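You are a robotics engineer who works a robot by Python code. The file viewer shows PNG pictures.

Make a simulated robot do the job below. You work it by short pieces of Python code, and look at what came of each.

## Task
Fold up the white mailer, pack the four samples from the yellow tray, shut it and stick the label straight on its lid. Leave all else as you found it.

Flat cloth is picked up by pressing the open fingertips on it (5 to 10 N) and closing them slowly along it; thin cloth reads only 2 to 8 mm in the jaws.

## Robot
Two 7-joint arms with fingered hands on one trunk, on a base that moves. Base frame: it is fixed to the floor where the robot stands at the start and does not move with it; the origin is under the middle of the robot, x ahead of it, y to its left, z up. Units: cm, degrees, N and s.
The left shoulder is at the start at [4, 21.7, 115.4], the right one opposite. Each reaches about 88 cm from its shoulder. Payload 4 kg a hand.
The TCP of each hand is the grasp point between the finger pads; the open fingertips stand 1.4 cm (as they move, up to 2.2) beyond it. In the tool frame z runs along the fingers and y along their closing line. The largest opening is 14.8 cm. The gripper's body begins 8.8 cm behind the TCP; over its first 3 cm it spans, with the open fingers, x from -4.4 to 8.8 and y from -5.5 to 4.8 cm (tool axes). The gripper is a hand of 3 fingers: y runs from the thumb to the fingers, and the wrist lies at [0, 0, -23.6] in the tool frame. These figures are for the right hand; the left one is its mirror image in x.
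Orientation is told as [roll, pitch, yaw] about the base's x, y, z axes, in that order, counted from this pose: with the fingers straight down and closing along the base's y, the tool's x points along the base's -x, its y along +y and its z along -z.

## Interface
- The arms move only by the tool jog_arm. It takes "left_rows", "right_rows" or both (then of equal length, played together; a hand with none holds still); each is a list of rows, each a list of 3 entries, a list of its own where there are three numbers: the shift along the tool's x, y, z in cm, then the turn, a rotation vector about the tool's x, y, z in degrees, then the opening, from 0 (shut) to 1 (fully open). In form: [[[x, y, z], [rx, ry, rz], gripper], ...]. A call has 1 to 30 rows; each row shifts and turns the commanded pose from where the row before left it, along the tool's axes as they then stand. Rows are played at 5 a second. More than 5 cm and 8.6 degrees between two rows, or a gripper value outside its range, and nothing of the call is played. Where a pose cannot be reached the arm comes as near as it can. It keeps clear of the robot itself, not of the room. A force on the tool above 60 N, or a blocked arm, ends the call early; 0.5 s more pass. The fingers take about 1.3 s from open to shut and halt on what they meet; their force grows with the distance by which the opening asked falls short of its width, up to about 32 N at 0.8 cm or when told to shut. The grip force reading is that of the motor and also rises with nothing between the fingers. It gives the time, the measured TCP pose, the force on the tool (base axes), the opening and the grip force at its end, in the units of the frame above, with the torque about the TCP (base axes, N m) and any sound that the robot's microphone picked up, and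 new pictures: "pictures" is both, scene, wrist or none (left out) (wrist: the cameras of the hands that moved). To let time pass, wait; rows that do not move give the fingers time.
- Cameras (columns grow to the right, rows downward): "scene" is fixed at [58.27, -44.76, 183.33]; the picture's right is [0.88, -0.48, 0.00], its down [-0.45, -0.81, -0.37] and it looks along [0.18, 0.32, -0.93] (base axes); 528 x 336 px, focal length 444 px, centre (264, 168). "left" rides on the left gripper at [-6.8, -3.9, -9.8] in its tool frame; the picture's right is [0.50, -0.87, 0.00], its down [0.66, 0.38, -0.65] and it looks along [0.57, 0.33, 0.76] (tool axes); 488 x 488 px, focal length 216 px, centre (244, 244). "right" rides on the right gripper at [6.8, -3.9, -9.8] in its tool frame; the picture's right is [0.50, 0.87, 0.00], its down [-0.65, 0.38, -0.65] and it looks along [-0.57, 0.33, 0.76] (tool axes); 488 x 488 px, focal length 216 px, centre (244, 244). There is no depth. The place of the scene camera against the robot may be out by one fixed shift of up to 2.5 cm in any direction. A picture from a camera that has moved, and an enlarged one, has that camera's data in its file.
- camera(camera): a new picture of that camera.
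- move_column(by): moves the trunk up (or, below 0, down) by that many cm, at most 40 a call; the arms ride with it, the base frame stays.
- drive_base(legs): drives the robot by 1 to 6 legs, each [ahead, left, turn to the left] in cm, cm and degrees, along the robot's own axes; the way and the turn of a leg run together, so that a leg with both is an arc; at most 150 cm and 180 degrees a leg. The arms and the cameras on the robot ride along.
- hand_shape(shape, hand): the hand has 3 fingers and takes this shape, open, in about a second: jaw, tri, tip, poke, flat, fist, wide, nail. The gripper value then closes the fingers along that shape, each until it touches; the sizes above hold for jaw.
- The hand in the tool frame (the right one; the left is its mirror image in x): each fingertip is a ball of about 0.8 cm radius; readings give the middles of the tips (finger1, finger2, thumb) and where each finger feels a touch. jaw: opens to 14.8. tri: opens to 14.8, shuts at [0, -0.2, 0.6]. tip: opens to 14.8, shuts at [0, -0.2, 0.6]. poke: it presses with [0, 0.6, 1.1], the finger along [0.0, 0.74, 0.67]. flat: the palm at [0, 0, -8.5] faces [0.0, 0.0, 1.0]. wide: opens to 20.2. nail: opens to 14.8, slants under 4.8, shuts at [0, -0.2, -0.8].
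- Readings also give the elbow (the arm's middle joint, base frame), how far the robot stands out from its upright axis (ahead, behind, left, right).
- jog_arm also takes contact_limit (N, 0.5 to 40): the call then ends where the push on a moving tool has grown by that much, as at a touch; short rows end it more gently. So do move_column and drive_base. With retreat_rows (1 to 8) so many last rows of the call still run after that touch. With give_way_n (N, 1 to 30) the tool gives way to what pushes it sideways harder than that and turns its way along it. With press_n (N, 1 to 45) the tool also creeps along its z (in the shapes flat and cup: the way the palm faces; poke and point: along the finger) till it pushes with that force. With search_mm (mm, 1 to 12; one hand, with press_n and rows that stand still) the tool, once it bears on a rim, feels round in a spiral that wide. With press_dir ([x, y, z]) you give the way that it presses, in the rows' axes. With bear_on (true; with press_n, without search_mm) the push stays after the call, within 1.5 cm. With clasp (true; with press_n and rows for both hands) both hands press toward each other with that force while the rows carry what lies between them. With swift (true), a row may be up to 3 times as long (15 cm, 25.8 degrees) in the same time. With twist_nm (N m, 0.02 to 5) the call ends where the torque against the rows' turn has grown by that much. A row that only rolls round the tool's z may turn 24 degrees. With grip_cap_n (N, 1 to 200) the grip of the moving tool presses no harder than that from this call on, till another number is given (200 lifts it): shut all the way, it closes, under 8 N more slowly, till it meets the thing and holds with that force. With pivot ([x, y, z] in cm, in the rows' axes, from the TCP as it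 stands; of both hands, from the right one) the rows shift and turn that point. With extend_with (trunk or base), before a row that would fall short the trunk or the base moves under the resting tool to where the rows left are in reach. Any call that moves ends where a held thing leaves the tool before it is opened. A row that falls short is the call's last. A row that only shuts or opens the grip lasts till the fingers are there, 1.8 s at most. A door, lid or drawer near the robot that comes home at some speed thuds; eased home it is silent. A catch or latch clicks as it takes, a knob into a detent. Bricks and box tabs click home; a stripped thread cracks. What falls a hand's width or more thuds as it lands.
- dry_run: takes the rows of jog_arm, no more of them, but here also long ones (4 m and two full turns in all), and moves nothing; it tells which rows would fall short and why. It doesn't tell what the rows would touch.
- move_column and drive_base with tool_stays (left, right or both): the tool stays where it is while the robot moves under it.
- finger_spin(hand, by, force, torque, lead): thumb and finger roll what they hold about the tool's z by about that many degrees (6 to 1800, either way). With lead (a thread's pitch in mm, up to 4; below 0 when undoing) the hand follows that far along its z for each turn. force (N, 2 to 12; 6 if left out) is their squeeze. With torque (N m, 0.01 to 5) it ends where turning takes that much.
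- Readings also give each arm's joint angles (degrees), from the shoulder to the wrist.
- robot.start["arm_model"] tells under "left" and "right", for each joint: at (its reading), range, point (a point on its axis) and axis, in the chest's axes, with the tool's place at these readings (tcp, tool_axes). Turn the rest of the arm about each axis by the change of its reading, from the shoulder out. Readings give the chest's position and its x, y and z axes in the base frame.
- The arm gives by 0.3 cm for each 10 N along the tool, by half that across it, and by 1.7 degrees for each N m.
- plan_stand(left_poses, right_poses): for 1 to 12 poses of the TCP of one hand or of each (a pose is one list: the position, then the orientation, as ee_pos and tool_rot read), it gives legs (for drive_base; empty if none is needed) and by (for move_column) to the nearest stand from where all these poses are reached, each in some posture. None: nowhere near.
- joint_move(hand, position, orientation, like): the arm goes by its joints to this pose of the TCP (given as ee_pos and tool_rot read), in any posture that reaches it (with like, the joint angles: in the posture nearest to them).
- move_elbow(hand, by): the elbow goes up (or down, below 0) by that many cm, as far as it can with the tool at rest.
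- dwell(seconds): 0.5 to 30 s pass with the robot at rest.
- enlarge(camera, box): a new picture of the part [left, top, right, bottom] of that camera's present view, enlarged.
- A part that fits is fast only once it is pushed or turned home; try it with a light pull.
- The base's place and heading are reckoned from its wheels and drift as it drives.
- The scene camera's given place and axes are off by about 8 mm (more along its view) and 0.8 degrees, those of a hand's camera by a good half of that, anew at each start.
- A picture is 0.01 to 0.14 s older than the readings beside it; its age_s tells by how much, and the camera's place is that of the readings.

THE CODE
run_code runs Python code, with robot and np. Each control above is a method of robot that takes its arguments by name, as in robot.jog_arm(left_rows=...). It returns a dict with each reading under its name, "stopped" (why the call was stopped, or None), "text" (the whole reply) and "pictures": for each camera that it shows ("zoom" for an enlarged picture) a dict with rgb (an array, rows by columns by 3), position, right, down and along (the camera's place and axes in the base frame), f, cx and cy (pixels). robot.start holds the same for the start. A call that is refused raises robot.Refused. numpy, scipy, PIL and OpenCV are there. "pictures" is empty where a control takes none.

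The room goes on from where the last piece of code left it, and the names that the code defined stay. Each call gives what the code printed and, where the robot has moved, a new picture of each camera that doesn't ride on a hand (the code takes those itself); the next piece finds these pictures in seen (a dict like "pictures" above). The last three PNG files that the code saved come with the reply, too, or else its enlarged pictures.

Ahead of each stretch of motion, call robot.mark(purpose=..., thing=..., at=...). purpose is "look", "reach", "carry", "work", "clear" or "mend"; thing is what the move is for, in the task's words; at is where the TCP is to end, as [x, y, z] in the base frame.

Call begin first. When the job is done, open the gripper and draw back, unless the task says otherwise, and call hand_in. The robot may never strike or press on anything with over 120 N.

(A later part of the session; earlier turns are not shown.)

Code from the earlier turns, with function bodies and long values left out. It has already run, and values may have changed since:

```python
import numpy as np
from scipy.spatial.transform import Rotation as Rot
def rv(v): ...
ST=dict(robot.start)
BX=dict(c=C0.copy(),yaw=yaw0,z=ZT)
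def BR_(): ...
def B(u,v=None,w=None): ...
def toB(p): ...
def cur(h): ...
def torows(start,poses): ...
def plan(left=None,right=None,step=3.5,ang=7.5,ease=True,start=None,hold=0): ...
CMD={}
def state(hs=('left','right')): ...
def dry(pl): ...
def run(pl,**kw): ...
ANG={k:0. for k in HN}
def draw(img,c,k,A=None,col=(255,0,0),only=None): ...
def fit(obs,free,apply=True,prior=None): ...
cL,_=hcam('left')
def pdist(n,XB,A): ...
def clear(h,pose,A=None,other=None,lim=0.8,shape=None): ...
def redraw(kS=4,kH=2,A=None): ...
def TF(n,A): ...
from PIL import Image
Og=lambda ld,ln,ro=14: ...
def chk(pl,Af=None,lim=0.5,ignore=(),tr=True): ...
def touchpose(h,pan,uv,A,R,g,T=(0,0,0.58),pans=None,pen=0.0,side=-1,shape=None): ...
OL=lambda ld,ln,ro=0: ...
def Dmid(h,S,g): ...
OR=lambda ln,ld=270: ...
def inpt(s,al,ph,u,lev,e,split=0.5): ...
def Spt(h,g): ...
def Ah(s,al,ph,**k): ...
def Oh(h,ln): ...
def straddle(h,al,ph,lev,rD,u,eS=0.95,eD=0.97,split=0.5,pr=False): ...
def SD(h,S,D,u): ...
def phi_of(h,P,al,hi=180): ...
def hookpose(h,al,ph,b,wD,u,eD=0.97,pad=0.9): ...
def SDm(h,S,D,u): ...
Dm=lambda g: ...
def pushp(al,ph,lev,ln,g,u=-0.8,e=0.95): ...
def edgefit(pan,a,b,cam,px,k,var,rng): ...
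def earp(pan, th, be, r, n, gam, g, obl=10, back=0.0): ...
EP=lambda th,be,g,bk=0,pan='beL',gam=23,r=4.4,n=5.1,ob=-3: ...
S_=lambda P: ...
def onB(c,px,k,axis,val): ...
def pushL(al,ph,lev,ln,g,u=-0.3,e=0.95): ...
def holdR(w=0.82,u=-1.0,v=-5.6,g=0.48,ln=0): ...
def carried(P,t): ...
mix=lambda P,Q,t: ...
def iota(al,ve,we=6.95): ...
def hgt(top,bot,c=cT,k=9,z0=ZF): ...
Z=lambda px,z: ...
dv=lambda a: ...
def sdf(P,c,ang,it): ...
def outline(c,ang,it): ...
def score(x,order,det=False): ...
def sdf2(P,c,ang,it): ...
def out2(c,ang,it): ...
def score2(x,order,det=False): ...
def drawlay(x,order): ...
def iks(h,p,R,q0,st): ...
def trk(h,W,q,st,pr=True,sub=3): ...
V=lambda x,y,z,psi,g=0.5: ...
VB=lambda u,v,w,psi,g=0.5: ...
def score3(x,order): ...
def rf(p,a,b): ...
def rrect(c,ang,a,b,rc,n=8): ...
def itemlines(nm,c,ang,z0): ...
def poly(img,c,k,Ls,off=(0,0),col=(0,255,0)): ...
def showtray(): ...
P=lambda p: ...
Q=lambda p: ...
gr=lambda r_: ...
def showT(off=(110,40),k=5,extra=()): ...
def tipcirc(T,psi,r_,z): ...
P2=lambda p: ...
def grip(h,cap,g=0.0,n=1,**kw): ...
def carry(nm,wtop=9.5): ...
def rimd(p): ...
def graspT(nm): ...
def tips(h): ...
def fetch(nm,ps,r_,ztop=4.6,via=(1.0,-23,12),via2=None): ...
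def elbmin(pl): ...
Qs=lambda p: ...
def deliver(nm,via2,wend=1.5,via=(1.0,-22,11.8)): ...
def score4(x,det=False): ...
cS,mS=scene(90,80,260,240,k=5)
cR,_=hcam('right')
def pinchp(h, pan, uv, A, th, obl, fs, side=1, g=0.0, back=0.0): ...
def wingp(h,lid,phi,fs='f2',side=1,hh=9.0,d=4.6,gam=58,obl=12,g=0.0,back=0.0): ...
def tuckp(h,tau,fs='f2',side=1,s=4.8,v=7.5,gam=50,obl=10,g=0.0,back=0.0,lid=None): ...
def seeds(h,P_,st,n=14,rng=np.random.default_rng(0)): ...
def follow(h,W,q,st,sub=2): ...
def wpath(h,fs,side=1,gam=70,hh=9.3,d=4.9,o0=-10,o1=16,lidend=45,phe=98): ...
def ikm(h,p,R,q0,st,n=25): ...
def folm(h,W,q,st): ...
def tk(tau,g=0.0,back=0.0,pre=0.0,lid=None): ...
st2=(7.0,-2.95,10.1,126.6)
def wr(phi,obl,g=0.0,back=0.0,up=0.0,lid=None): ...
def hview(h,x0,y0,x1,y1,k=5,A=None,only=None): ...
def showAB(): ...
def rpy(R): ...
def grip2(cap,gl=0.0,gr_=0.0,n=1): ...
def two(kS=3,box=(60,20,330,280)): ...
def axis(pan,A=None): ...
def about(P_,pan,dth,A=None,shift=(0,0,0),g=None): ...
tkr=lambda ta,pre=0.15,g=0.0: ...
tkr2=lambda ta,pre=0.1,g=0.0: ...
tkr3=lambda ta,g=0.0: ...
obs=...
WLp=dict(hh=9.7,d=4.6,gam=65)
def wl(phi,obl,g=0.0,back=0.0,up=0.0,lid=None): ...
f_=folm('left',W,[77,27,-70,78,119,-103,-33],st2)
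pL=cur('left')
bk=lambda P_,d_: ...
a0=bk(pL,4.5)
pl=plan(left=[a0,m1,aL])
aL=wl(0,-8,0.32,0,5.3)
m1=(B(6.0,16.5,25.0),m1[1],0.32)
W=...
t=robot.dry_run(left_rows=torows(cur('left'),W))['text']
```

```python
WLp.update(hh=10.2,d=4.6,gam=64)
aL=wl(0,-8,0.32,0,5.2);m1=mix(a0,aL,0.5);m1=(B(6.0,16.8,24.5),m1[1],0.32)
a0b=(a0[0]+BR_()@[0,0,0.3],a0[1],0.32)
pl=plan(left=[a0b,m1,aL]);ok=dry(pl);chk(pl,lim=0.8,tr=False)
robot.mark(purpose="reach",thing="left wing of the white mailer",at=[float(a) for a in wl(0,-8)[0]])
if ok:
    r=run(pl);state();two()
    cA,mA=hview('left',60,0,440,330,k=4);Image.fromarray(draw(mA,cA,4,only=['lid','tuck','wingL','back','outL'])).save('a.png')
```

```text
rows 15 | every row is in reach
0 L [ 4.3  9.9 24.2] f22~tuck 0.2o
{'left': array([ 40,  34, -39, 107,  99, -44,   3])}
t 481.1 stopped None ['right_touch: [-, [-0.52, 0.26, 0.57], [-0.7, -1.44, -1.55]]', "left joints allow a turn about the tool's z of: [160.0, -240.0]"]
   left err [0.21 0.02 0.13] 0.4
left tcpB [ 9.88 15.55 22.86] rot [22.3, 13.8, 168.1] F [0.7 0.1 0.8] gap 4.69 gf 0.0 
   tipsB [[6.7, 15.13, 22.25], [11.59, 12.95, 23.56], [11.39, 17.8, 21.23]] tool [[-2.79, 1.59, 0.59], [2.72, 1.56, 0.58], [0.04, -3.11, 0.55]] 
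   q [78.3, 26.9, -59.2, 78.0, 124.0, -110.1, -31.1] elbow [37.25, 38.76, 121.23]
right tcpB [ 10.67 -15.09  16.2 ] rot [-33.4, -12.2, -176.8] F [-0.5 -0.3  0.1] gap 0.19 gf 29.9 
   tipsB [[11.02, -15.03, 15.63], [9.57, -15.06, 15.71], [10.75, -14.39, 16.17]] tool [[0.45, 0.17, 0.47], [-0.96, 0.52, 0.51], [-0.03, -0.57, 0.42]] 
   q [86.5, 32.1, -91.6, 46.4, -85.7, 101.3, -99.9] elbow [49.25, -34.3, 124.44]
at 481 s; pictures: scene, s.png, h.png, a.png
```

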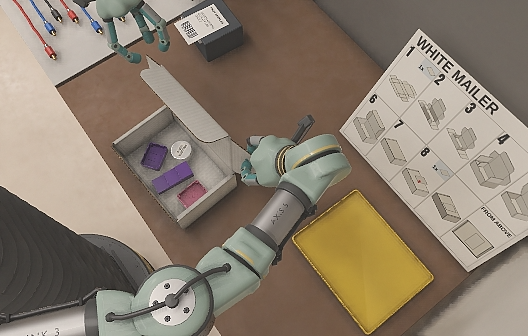

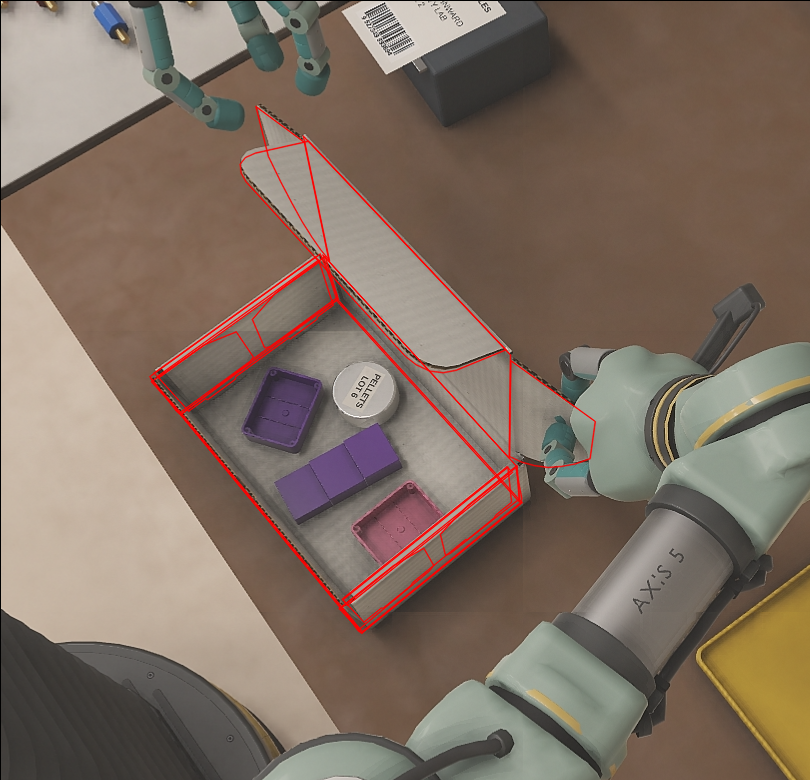

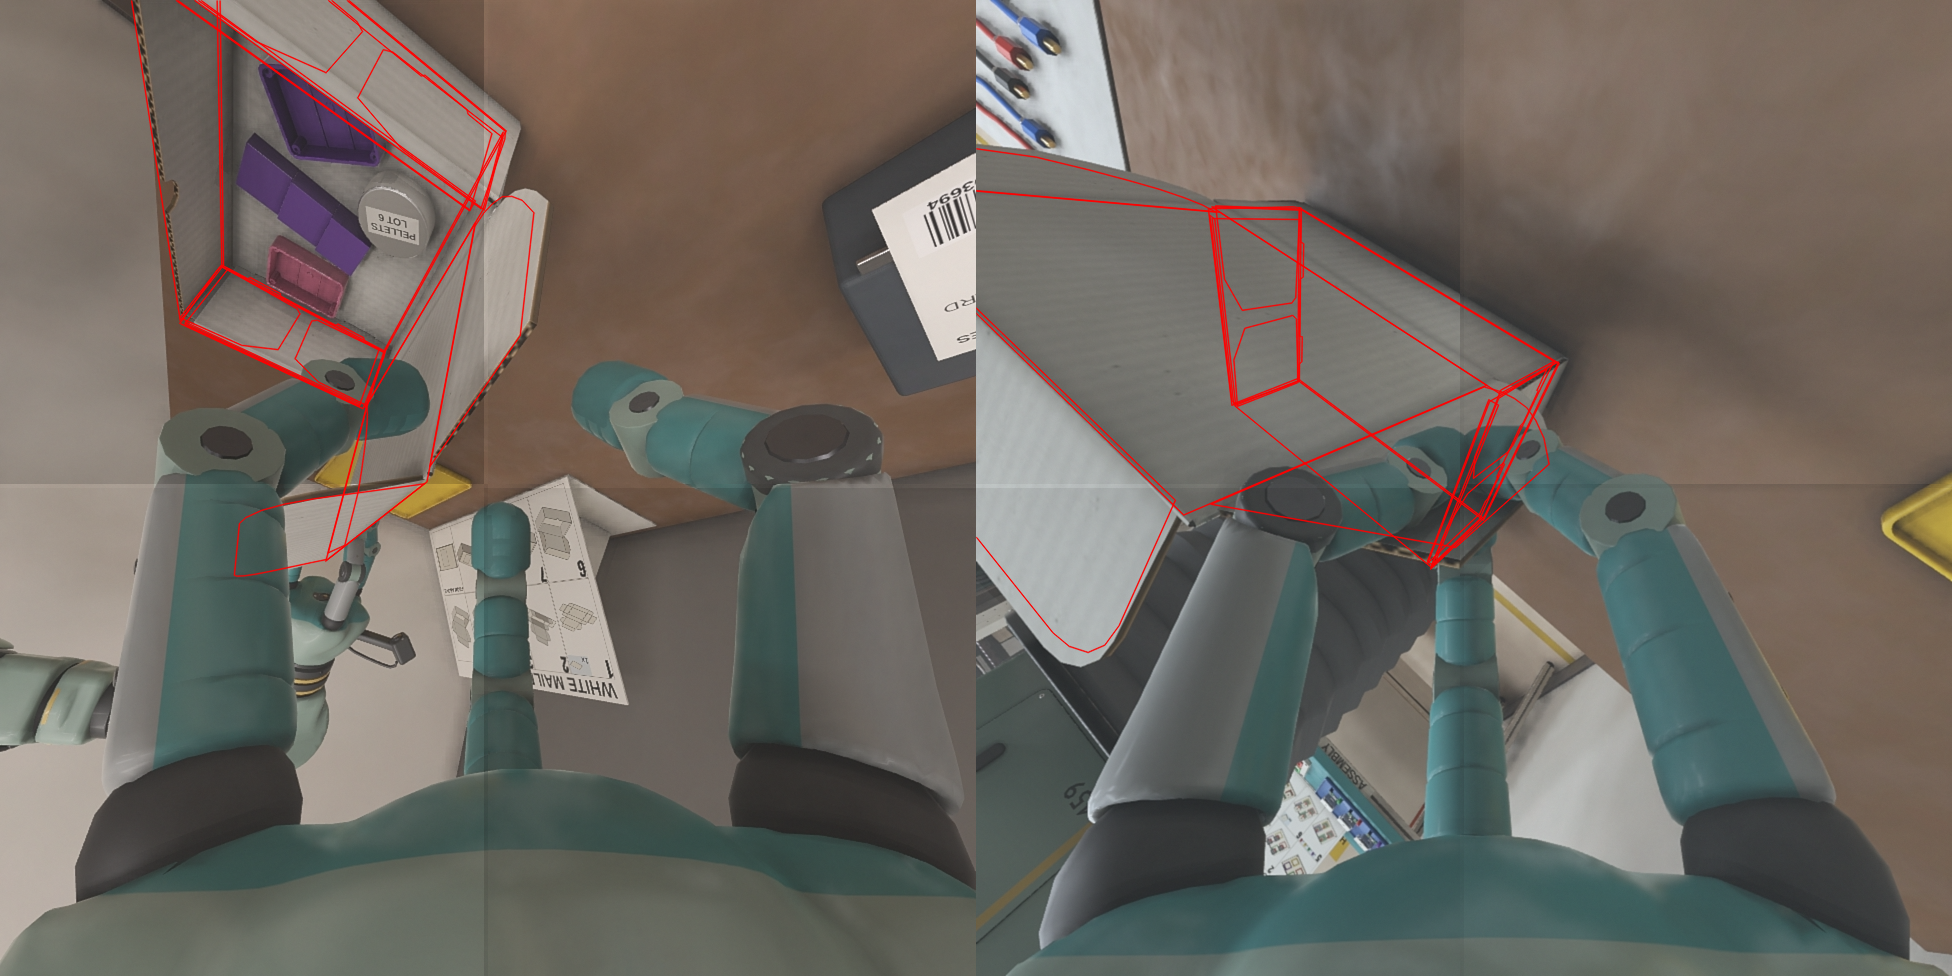

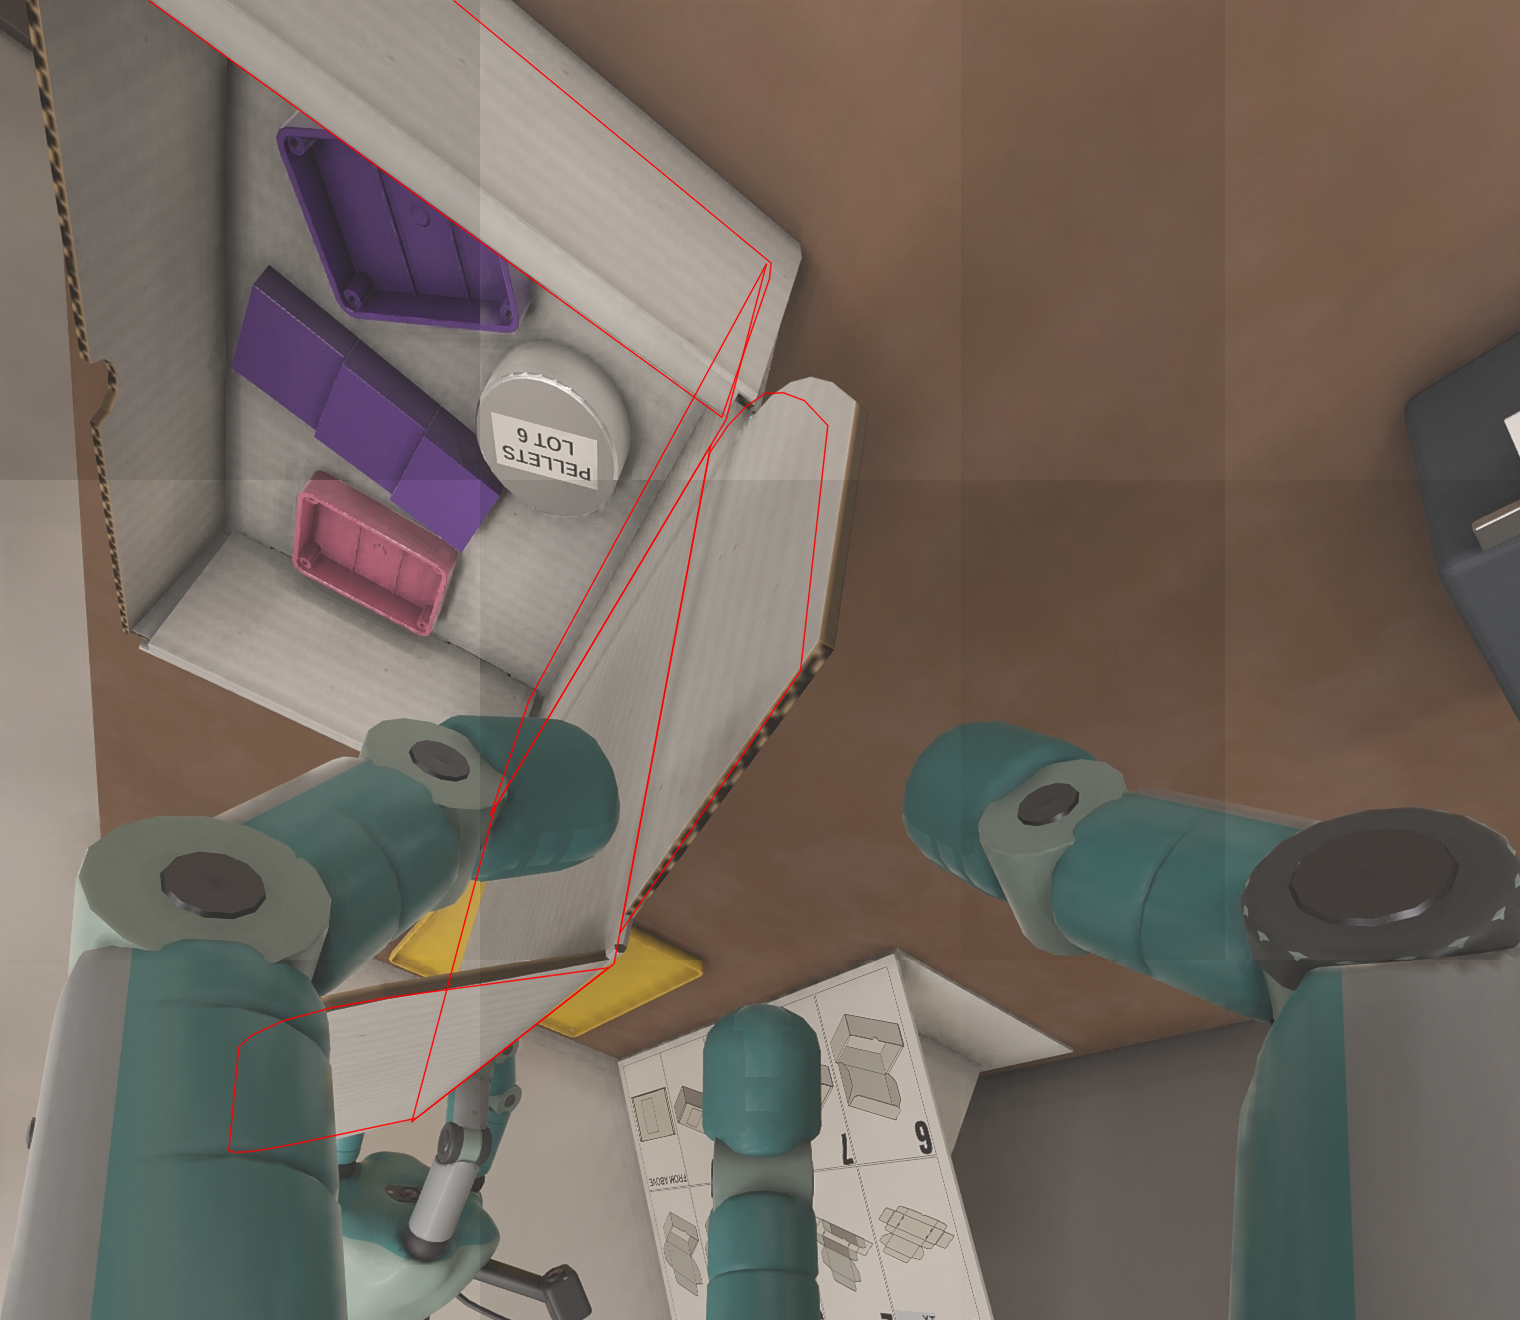

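```python
sh=lambda P_,d_:(P_[0]+BR_()@np.array(d_,float),P_[1],P_[2])
dLs=[0.15,0.3,0]
pl=plan(left=[sh(wl(0,-8,0.32,0,2.5),dLs),sh(wl(0,-8,0.28),dLs)],step=1.8);ok=dry(pl);chk(pl,lim=0.5,tr=False)
if ok:
    r=run(pl)
    if not r['stopped']:r=grip('left',30,n=2)
    state();print(pdist('wingL',toB(tips('left')),ANG)[1].round(2).tolist(),pdist('wingR',toB(tips('right')),ANG)[1].round(2).tolist());two()
```

```text
rows 5 | every row is in reach
{'left': array([  78,   27,  -59,   78,  124, -110,  -31])}
t 482.7 stopped None ['right_touch: [-, [-0.46, 0.33, 0.6], [-0.66, -1.54, -1.46]]', "left joints allow a turn about the tool's z of: [160.0, -250.0]"]
   left err [ 0.05 -0.21 -0.22] 0.2
t 485.4 stopped None ['left_mean force: [0.04, -0.09, 0.04]', 'left_touch: [[-0.53, 0.39, 0.52], -, -]', 'right_mean force: [0.07, -0.24, 0.18]', 'right_touch: [-, [-0.53, 0.19, 0.61], [-0.62, -1.48, -1.53]]', "left joints allow a turn about the tool's z of: [160.0, -250.0]"]
left tcpB [ 9.26 15.65 17.33] rot [21.9, 13.8, 168.3] F [-0.9 -0.2  0.2] gap 0.01 gf 30.0 
   tipsB [[8.15, 15.36, 16.88], [9.6, 14.96, 17.12], [9.54, 15.79, 16.69]] tool [[-0.98, 0.59, 0.48], [0.52, 0.33, 0.5], [0.04, -0.47, 0.53]] 
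   q [72.0, 27.8, -58.8, 80.6, 117.6, -105.7, -33.9] elbow [36.14, 38.92, 117.73]
right tcpB [ 10.68 -15.1   16.21] rot [-33.4, -12.2, -176.8] F [ 0.5  0.2 -0.9] gap 0.19 gf 29.8 
   tipsB [[11.03, -15.04, 15.64], [9.65, -14.96, 15.74], [10.76, -14.4, 16.18]] tool [[0.45, 0.17, 0.47], [-0.92, 0.39, 0.55], [-0.03, -0.57, 0.42]] 
   q [86.5, 32.1, -91.6, 46.4, -85.7, 101.3, -100.0] elbow [49.25, -34.3, 124.44]
[[24.6, 15.36, 0.75], [24.99, 14.96, -0.67], [24.56, 15.79, -0.65]] [[23.66, -15.51, -0.62], [23.62, -14.96, 0.66], [24.17, -14.79, -0.53]]
at 485 s; pictures: scene, s.png, h.png
```

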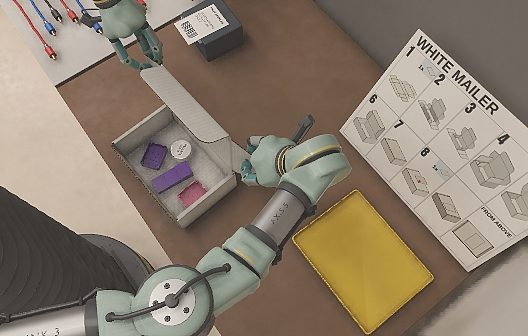

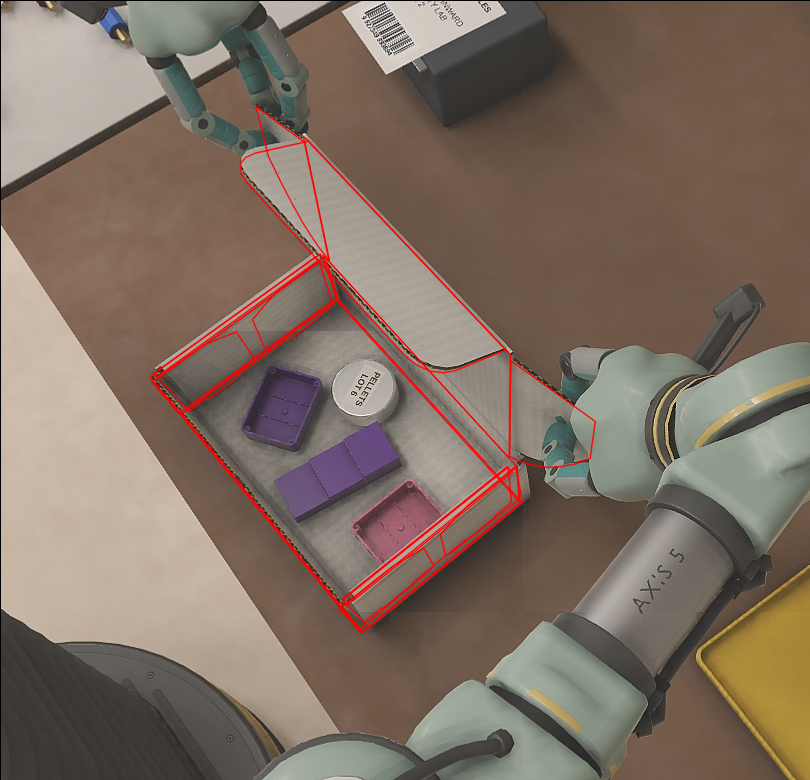

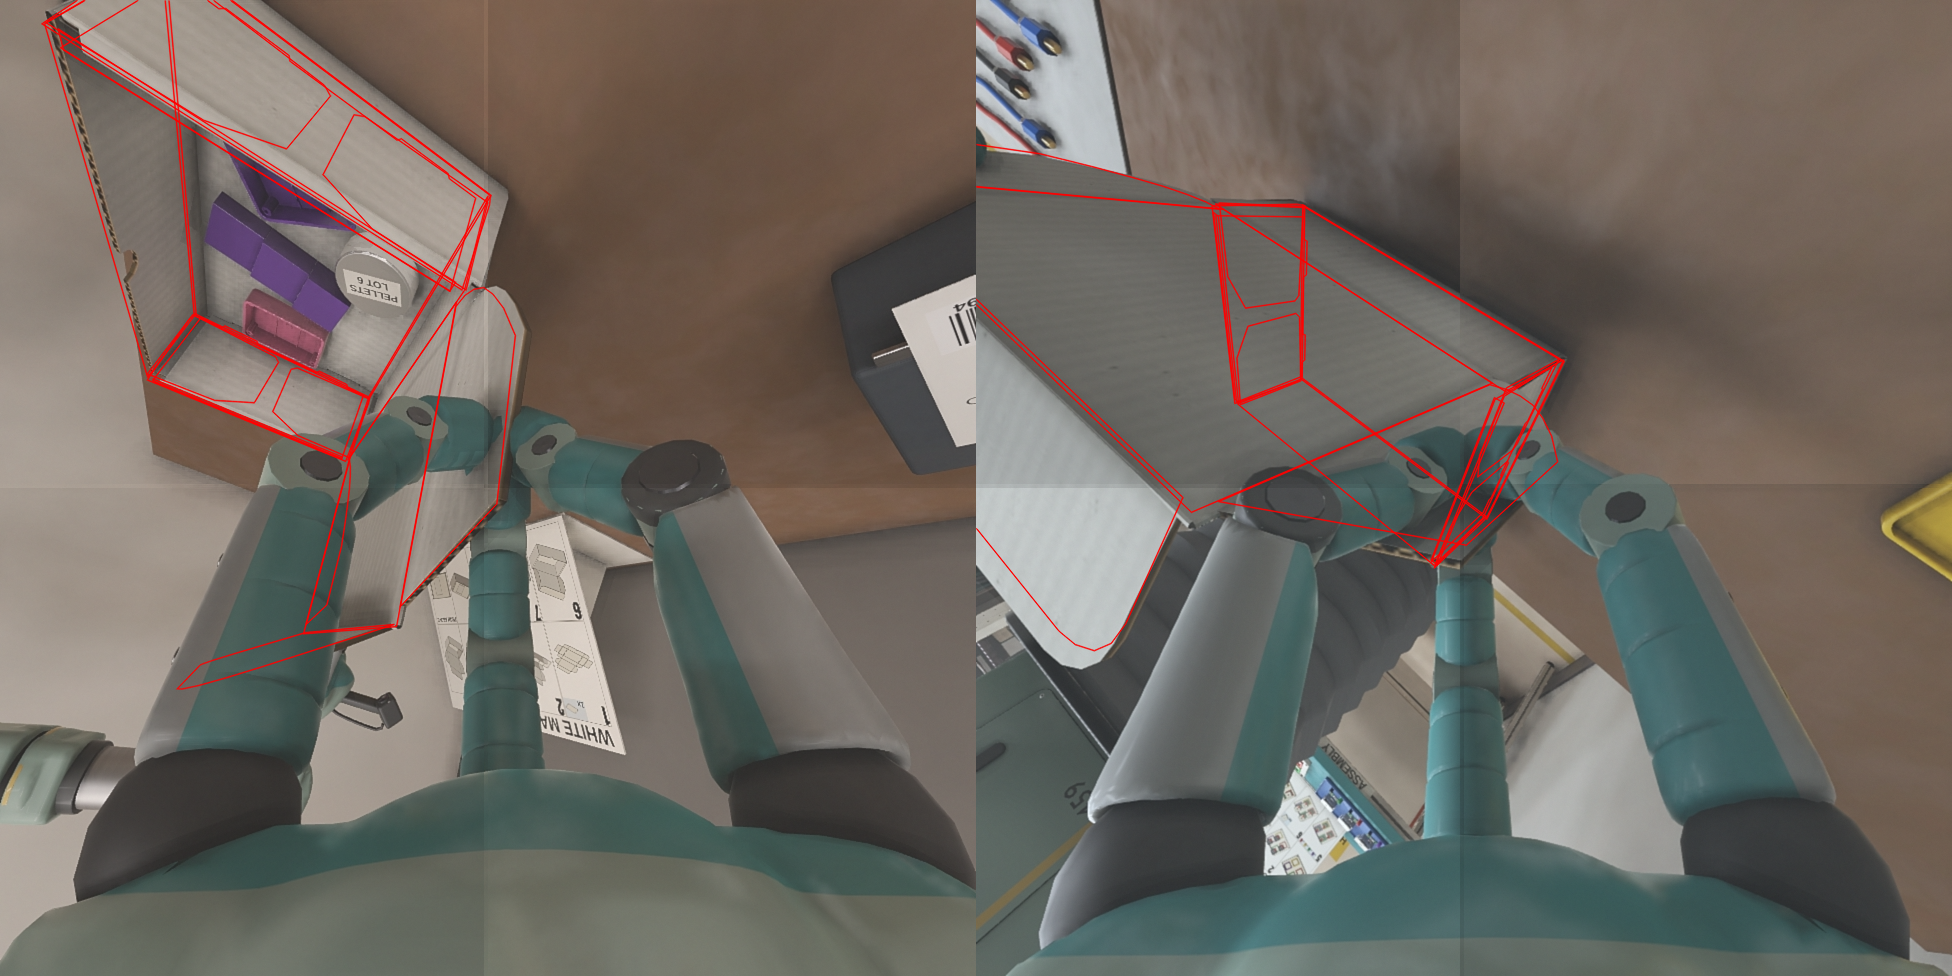

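```python
WP={'left':dict(fs='f1',hh=10.05,d=4.45,gam=64,dv=0.25),'right':dict(fs='f2',hh=9.1,d=4.62,gam=58,dv=-0.2)}
def wp(h,phi,obl,roll=0.0,pre=0.0,lid=None,g=0.0,back=0.0,dB=(0,0,0)):
    w_=WP[h];l_=ANG['lid'] if lid is None else lid;P_=wingp(h,l_,phi,w_['fs'],1,w_['hh'],w_['d'],w_['gam'],obl,0.0,back)
    o_,a_=axis('wingL' if h=='left' else 'wingR',dict(lid=l_));sg=np.sign(P_[1][:,2]@a_)
    return (P_[0]+BR_()@(np.array([0,w_['dv'],-pre])+dB),P_[1]@rv([0,0,sg*roll]),g)
for h,ph,ob in(('left',0,-8),('right',-19,-17)):
    P_=wp(h,ph,ob);p,R,_=cur(h);print(h,((P_[0]-p)@BR_()).round(2),np.degrees(Rot.from_matrix(R.T@P_[1]).as_rotvec()).round(1))
ts=np.linspace(0,1,5)[1:]
WR=[wp('right',-19+44*t,-17,16*min(1,2*t),0.25*min(1,2*t)) for t in ts]
WL=[wp('left',14*t*t,-8-6*t,16*t,0.25*min(1,2*t)) for t in ts]
pl=plan(left=WL,right=WR,ang=6);ok=dry(pl)
robot.mark(purpose="work",thing="wings of the white mailer",at=[float(a) for a in wp('right',110,14)[0]])
if ok:
    r=run(pl);state();print(ST['left_torque'],ST['right_torque']);ANG.update(wingL=14,wingR=25);two()
```

```text
left [-0.13 -0.02  0.08] [-0.2  0.1 -0.1]
right [-0.13 -0.44  0.07] [1.8 6.3 2.7]
rows 13 | every row is in reach
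t 488.6 stopped None ['left_touch: [[-0.64, 0.43, 0.66], -, [-0.13, -0.17, 0.33]]', 'right_touch: [-, [-0.57, 0.23, 0.7], -]', "left joints allow a turn about the tool's z of: [180.0, -170.0]", "right joints allow a turn about the tool's z of: [190.0, -190.0]"]
   left err [-0.   -0.09  0.08] 0.2
   right err [-0.12  0.31 -0.02] 0.6
left tcpB [ 7.94 15.41 17.36] rot [22.6, 12.7, -160.7] F [-0.7 -3.9 -0.5] gap 0.01 gf 30.3 
   tipsB [[7.05, 14.67, 16.88], [8.47, 14.84, 17.21], [8.09, 15.66, 16.71]] tool [[-1.05, 0.48, 0.47], [0.42, 0.48, 0.47], [0.04, -0.47, 0.53]] 
   q [71.6, 31.9, -63.1, 97.0, 103.4, -99.1, 5.8] elbow [34.8, 41.07, 117.17]
right tcpB [  6.75 -15.03  16.39] rot [-28.9, -14.0, 119.1] F [0.4 3.8 1.4] gap 0.22 gf 29.5 
   tipsB [[7.0, -15.34, 15.82], [6.32, -14.13, 15.9], [7.41, -14.78, 16.31]] tool [[0.5, 0.09, 0.48], [-0.84, 0.48, 0.55], [-0.03, -0.57, 0.42]] 
   q [83.2, 52.9, -85.9, 102.6, -117.2, 67.9, 16.6] elbow [43.1, -46.22, 123.59]
[-0.09, 0.06, -0.21] [0.04, 0.01, 0.15]
at 489 s; pictures: scene, s.png, h.png
```

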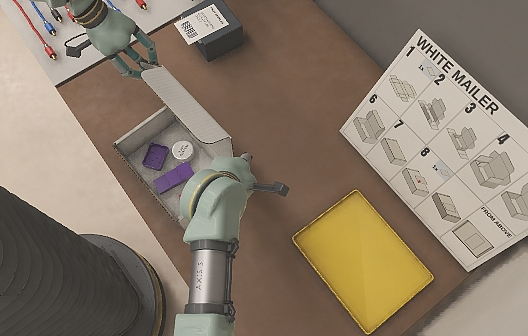

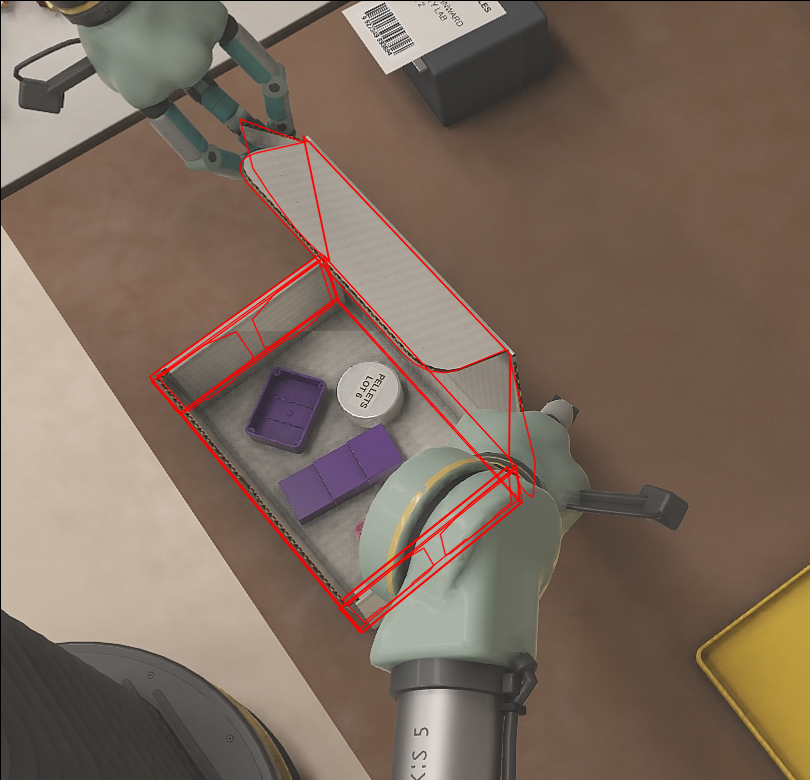

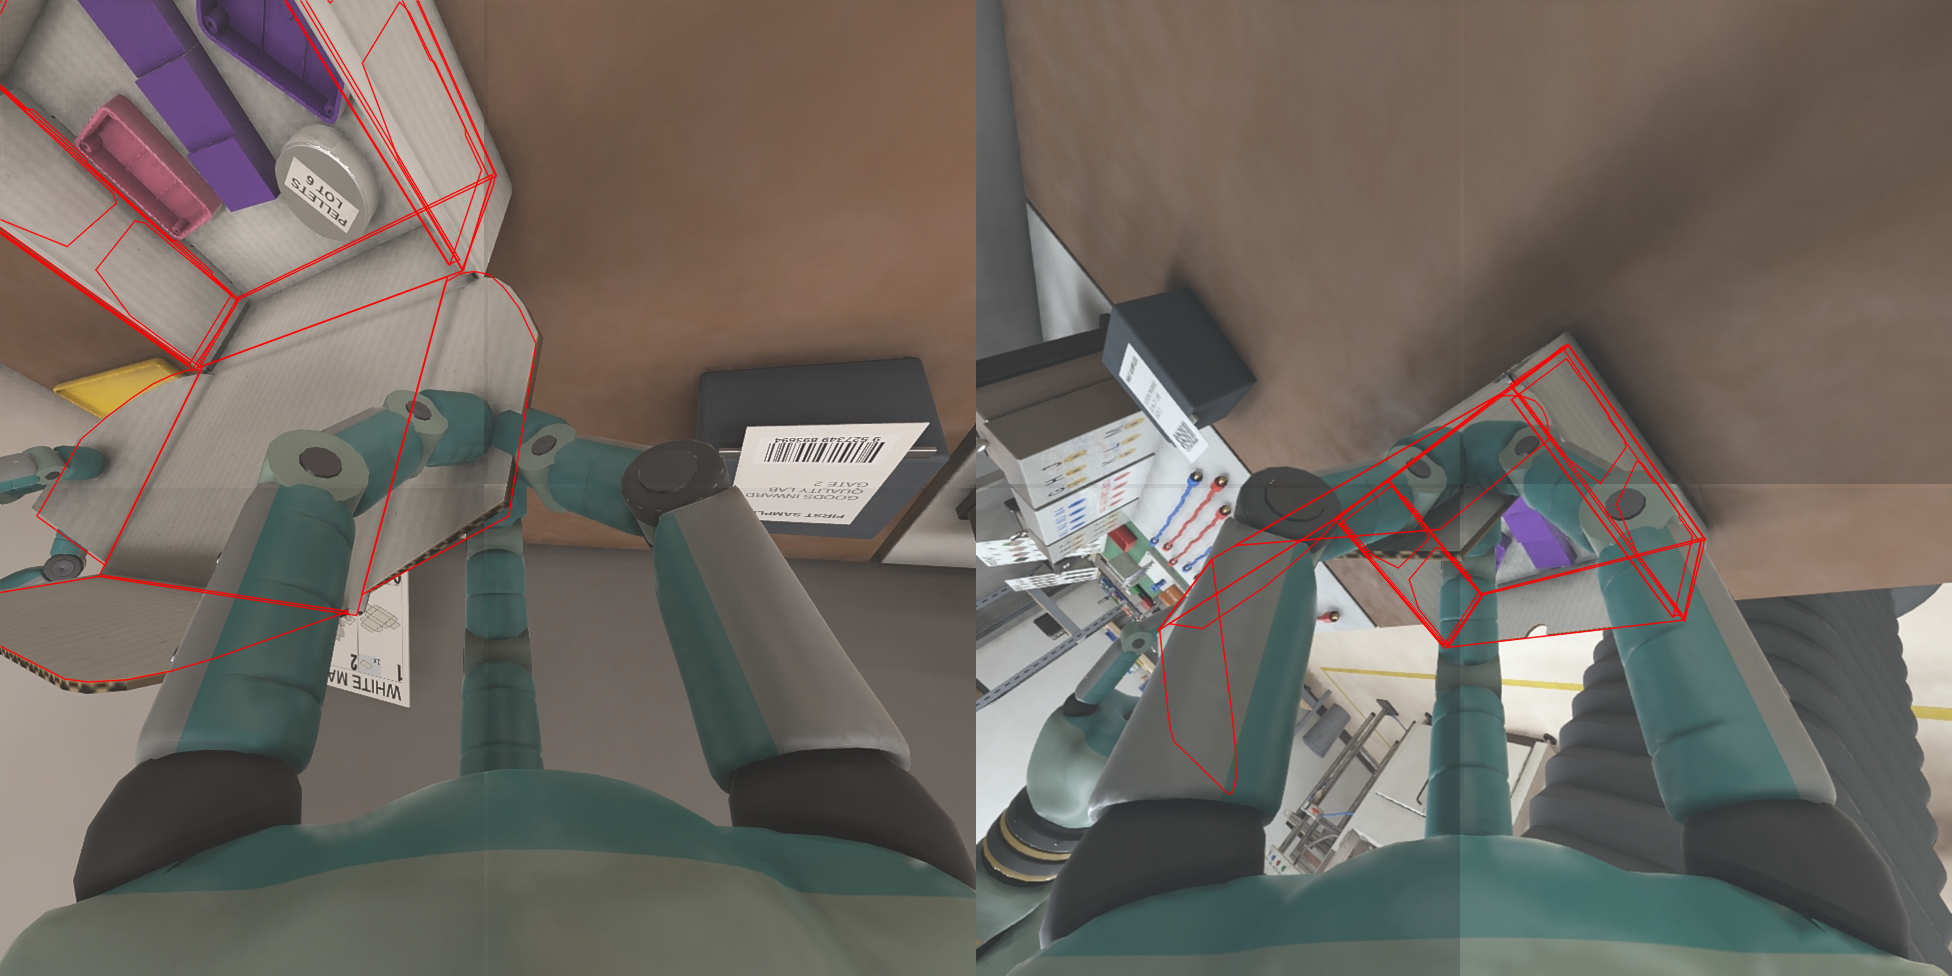

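```python
BX['c']=BX['c']+dv(12.5)*0.2
ts=np.linspace(0,1,9)[1:]
phL=lambda t:14+84*t;phR=lambda t:25+87*t
WL=[wp('left',phL(t),-14+31*t,14-10*t,0.3) for t in ts]
WR=[wp('right',phR(t),-17+33*t,12-8*t,0.3) for t in ts]
pl=plan(left=WL,right=WR,ang=6,start={'left':CMD['left'],'right':CMD['right']});ok=dry(pl)
for t,a_,b_ in zip(ts,WL,WR):
    A_=dict(wingL=phL(t),wingR=phR(t));print(round(t,2),', '.join(x for x in clear('left',a_,A_,b_,lim=1.0).split(', ') if '2~wing' not in x),'|',', '.join(x for x in clear('right',b_,A_,lim=1.0).split(', ') if '2~wing' not in x))
print(elbmin(pl))
```

```text
rows 13 | every row is in reach
0.12  | 
0.25  | 
0.38  | 
0.5  | 
0.62  | 
0.75  | 
0.88 f10~tuck 0.8i | 
1.0 f10~tuck 0.5i | 
[np.float64(15.7), np.float64(16.0), np.float64(16.3), np.float64(16.6), np.float64(16.9), np.float64(17.3), np.float64(17.8), np.float64(18.3), np.float64(18.8), np.float64(19.4), np.float64(20.1), np.float64(20.7), np.float64(21.0)]
at 489 s; pictures: scene
```

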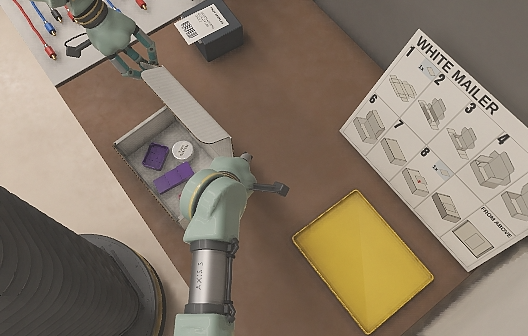

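```python
phR=lambda t:25+95*t
WR=[wp('right',phR(t),-17+35*t,12-6*t,0.3) for t in ts]
pl=plan(left=WL,right=WR,ang=6,start={'left':CMD['left'],'right':CMD['right']});ok=dry(pl)
s_=clear('right',WR[-1],dict(wingL=98,wingR=120),WL[-1],lim=1.0);print(s_,toB(WR[-1][0]-WR[-1][1][:,2]*23.6),toB(WL[-1][0]-WL[-1][1][:,2]*23.6))
if ok and 'other' not in s_:
    r=run(pl);state();print(ST['left_torque'],ST['right_torque']);ANG.update(wingL=98,wingR=120);two()
```

```text
rows 14 | every row is in reach
f20~tuck 0.6i, f22~wingR -0.7i [-7.38298594 -9.08495845 36.84506184] [-4.2576076  16.04746353 38.77075173]
t 491.8 stopped None ['left_touch: [[-0.69, 0.3, 0.47], -, -]', 'right_touch: [-, [-0.54, 0.35, 0.33], -]', "left joints allow a turn about the tool's z of: [260.0, -80.0]", "right joints allow a turn about the tool's z of: [70.0, -320.0]"]
   left err [0.08 0.37 0.07] 0.8
   right err [-0.12  0.02  0.09] 0.8
left tcpB [ 4.48 10.97 17.58] rot [25.0, -4.2, -99.3] F [-0.5  4.4 -1.8] gap 0.01 gf 29.7 
   tipsB [[4.71, 9.62, 17.26], [5.2, 11.23, 17.18], [4.29, 11.03, 16.9]] tool [[-1.14, 0.48, 0.67], [0.54, 0.36, 0.57], [0.04, -0.47, 0.53]] 
   q [78.7, 26.9, -76.6, 107.7, 94.6, -101.6, 91.2] elbow [37.45, 38.61, 120.97]
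right tcpB [ 4.45 -8.7  16.59] rot [-15.6, -26.5, 44.8] F [-1.4 -4.6  0.8] gap 0.14 gf 30.0 
   tipsB [[4.24, -8.99, 15.89], [5.09, -7.92, 16.33], [4.92, -9.18, 16.38]] tool [[0.61, 0.0, 0.49], [-0.74, 0.48, 0.55], [-0.03, -0.57, 0.42]] 
   q [81.1, 38.7, -84.2, 116.0, -157.4, 102.0, 104.6] elbow [47.38, -38.45, 122.19]
[0.3, 0.03, 0.12] [-0.27, 0.11, -0.12]
at 492 s; pictures: scene, s.png, h.png
```

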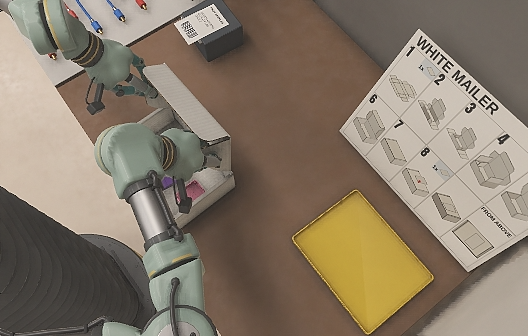

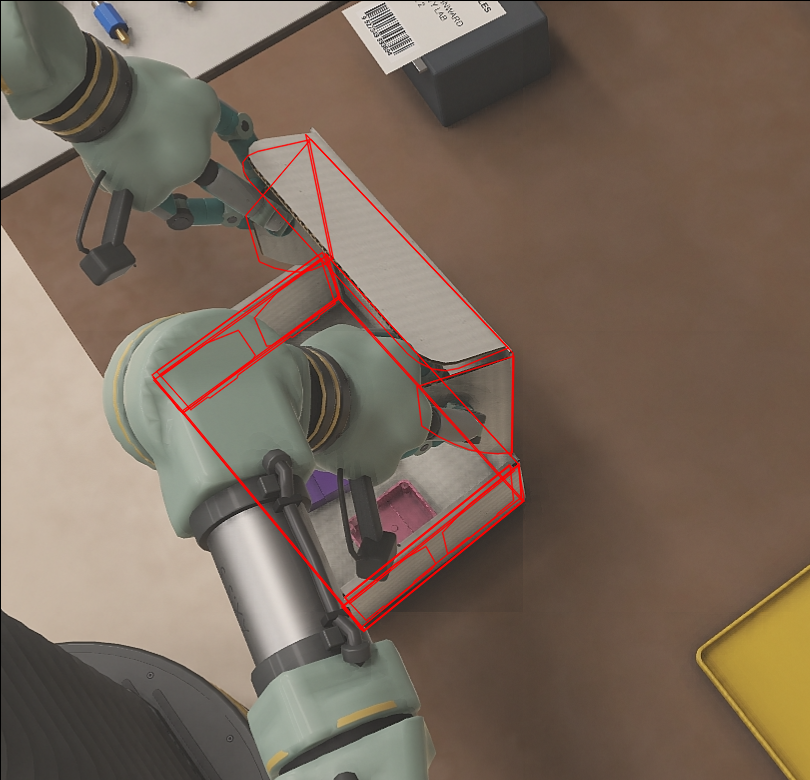

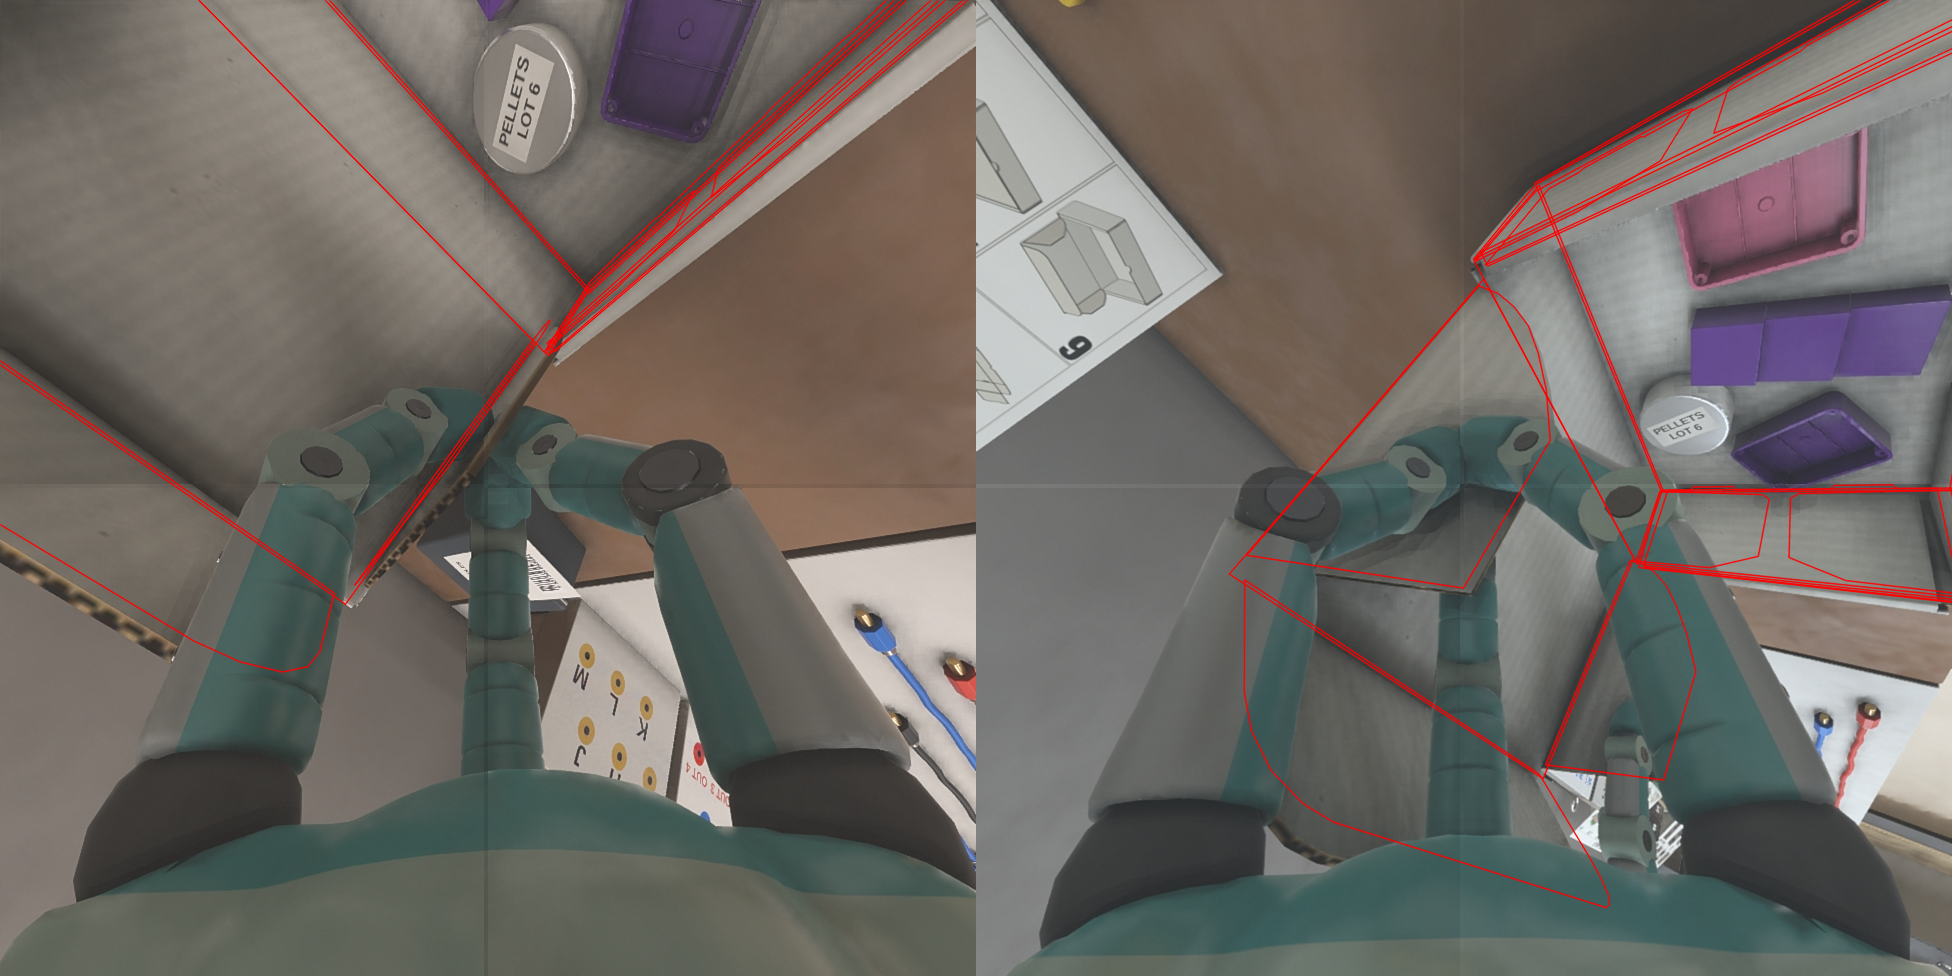

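```python
Lc=CMD['left'];Ld=sh(Lc,[0,-0.1,-0.35])
WR=[wp('right',108,15,4,0.2),wp('right',96,11,2,0.1),wp('right',86,8,0,0.0,g=0.1),wp('right',76,6,0,0.0,g=0.28)]
pl=plan(left=[sh(Lc,[0,-0.1,-0.3]),Ld,Ld,Ld],right=WR,ang=6.5,start={'left':Lc,'right':CMD['right']},hold=1)
n_=len(pl['left'][1]);pl['left']=(Lc,[sh(Lc,np.array([0,-0.1,-0.35])*min(1,(i+1)/2)) for i in range(n_)]);ok=dry(pl)
print(clear('right',WR[-1],dict(wingR=68),lim=1))
robot.mark(purpose="work",thing="right wing of the white mailer",at=[float(a) for a in WR[-1][0]])
if ok:
    r=run(pl,grip_cap_n=22);state();print(ST['left_torque'],ST['right_torque']);ANG.update(wingR=68,wingL=94);two()
```

```text
rows 10 | every row is in reach
f12~wingR 0.0o
t 495.2 stopped None ['left_touch: [[-0.77, 0.31, 0.45], -, -]', "left joints allow a turn about the tool's z of: [260.0, -80.0]", "right joints allow a turn about the tool's z of: [150.0, -250.0]"]
   left err [-0.1   0.18  0.28] 0.1
   right err [-0.02  0.05 -0.14] 0.5
left tcpB [ 4.3  10.67 17.44] rot [25.2, -4.7, -99.7] F [-0.2  1.2  1.7] gap 0.01 gf 22.2 
   tipsB [[4.52, 9.31, 17.13], [5.02, 10.78, 17.29], [4.11, 10.73, 16.76]] tool [[-1.14, 0.48, 0.67], [0.39, 0.51, 0.37], [0.04, -0.47, 0.53]] 
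   q [78.5, 26.8, -76.4, 107.6, 94.4, -101.2, 90.7] elbow [37.37, 38.56, 120.32]
right tcpB [  4.24 -12.22  16.74] rot [-20.5, -19.1, 90.7] F [-0.8 -0.8  0.5] gap 4.26 gf 0.0 
   tipsB [[2.7, -13.99, 14.92], [3.56, -9.31, 16.57], [7.1, -13.06, 17.17]] tool [[2.53, 1.44, 0.58], [-2.51, 1.55, 0.54], [0.08, -2.95, 0.59]] 
   q [83.7, 49.2, -85.4, 110.8, -131.2, 79.5, 54.4] elbow [44.44, -44.46, 123.89]
[0.19, 0.05, -0.05] [0.01, 0.01, -0.03]
at 495 s; pictures: scene, s.png, h.png
```

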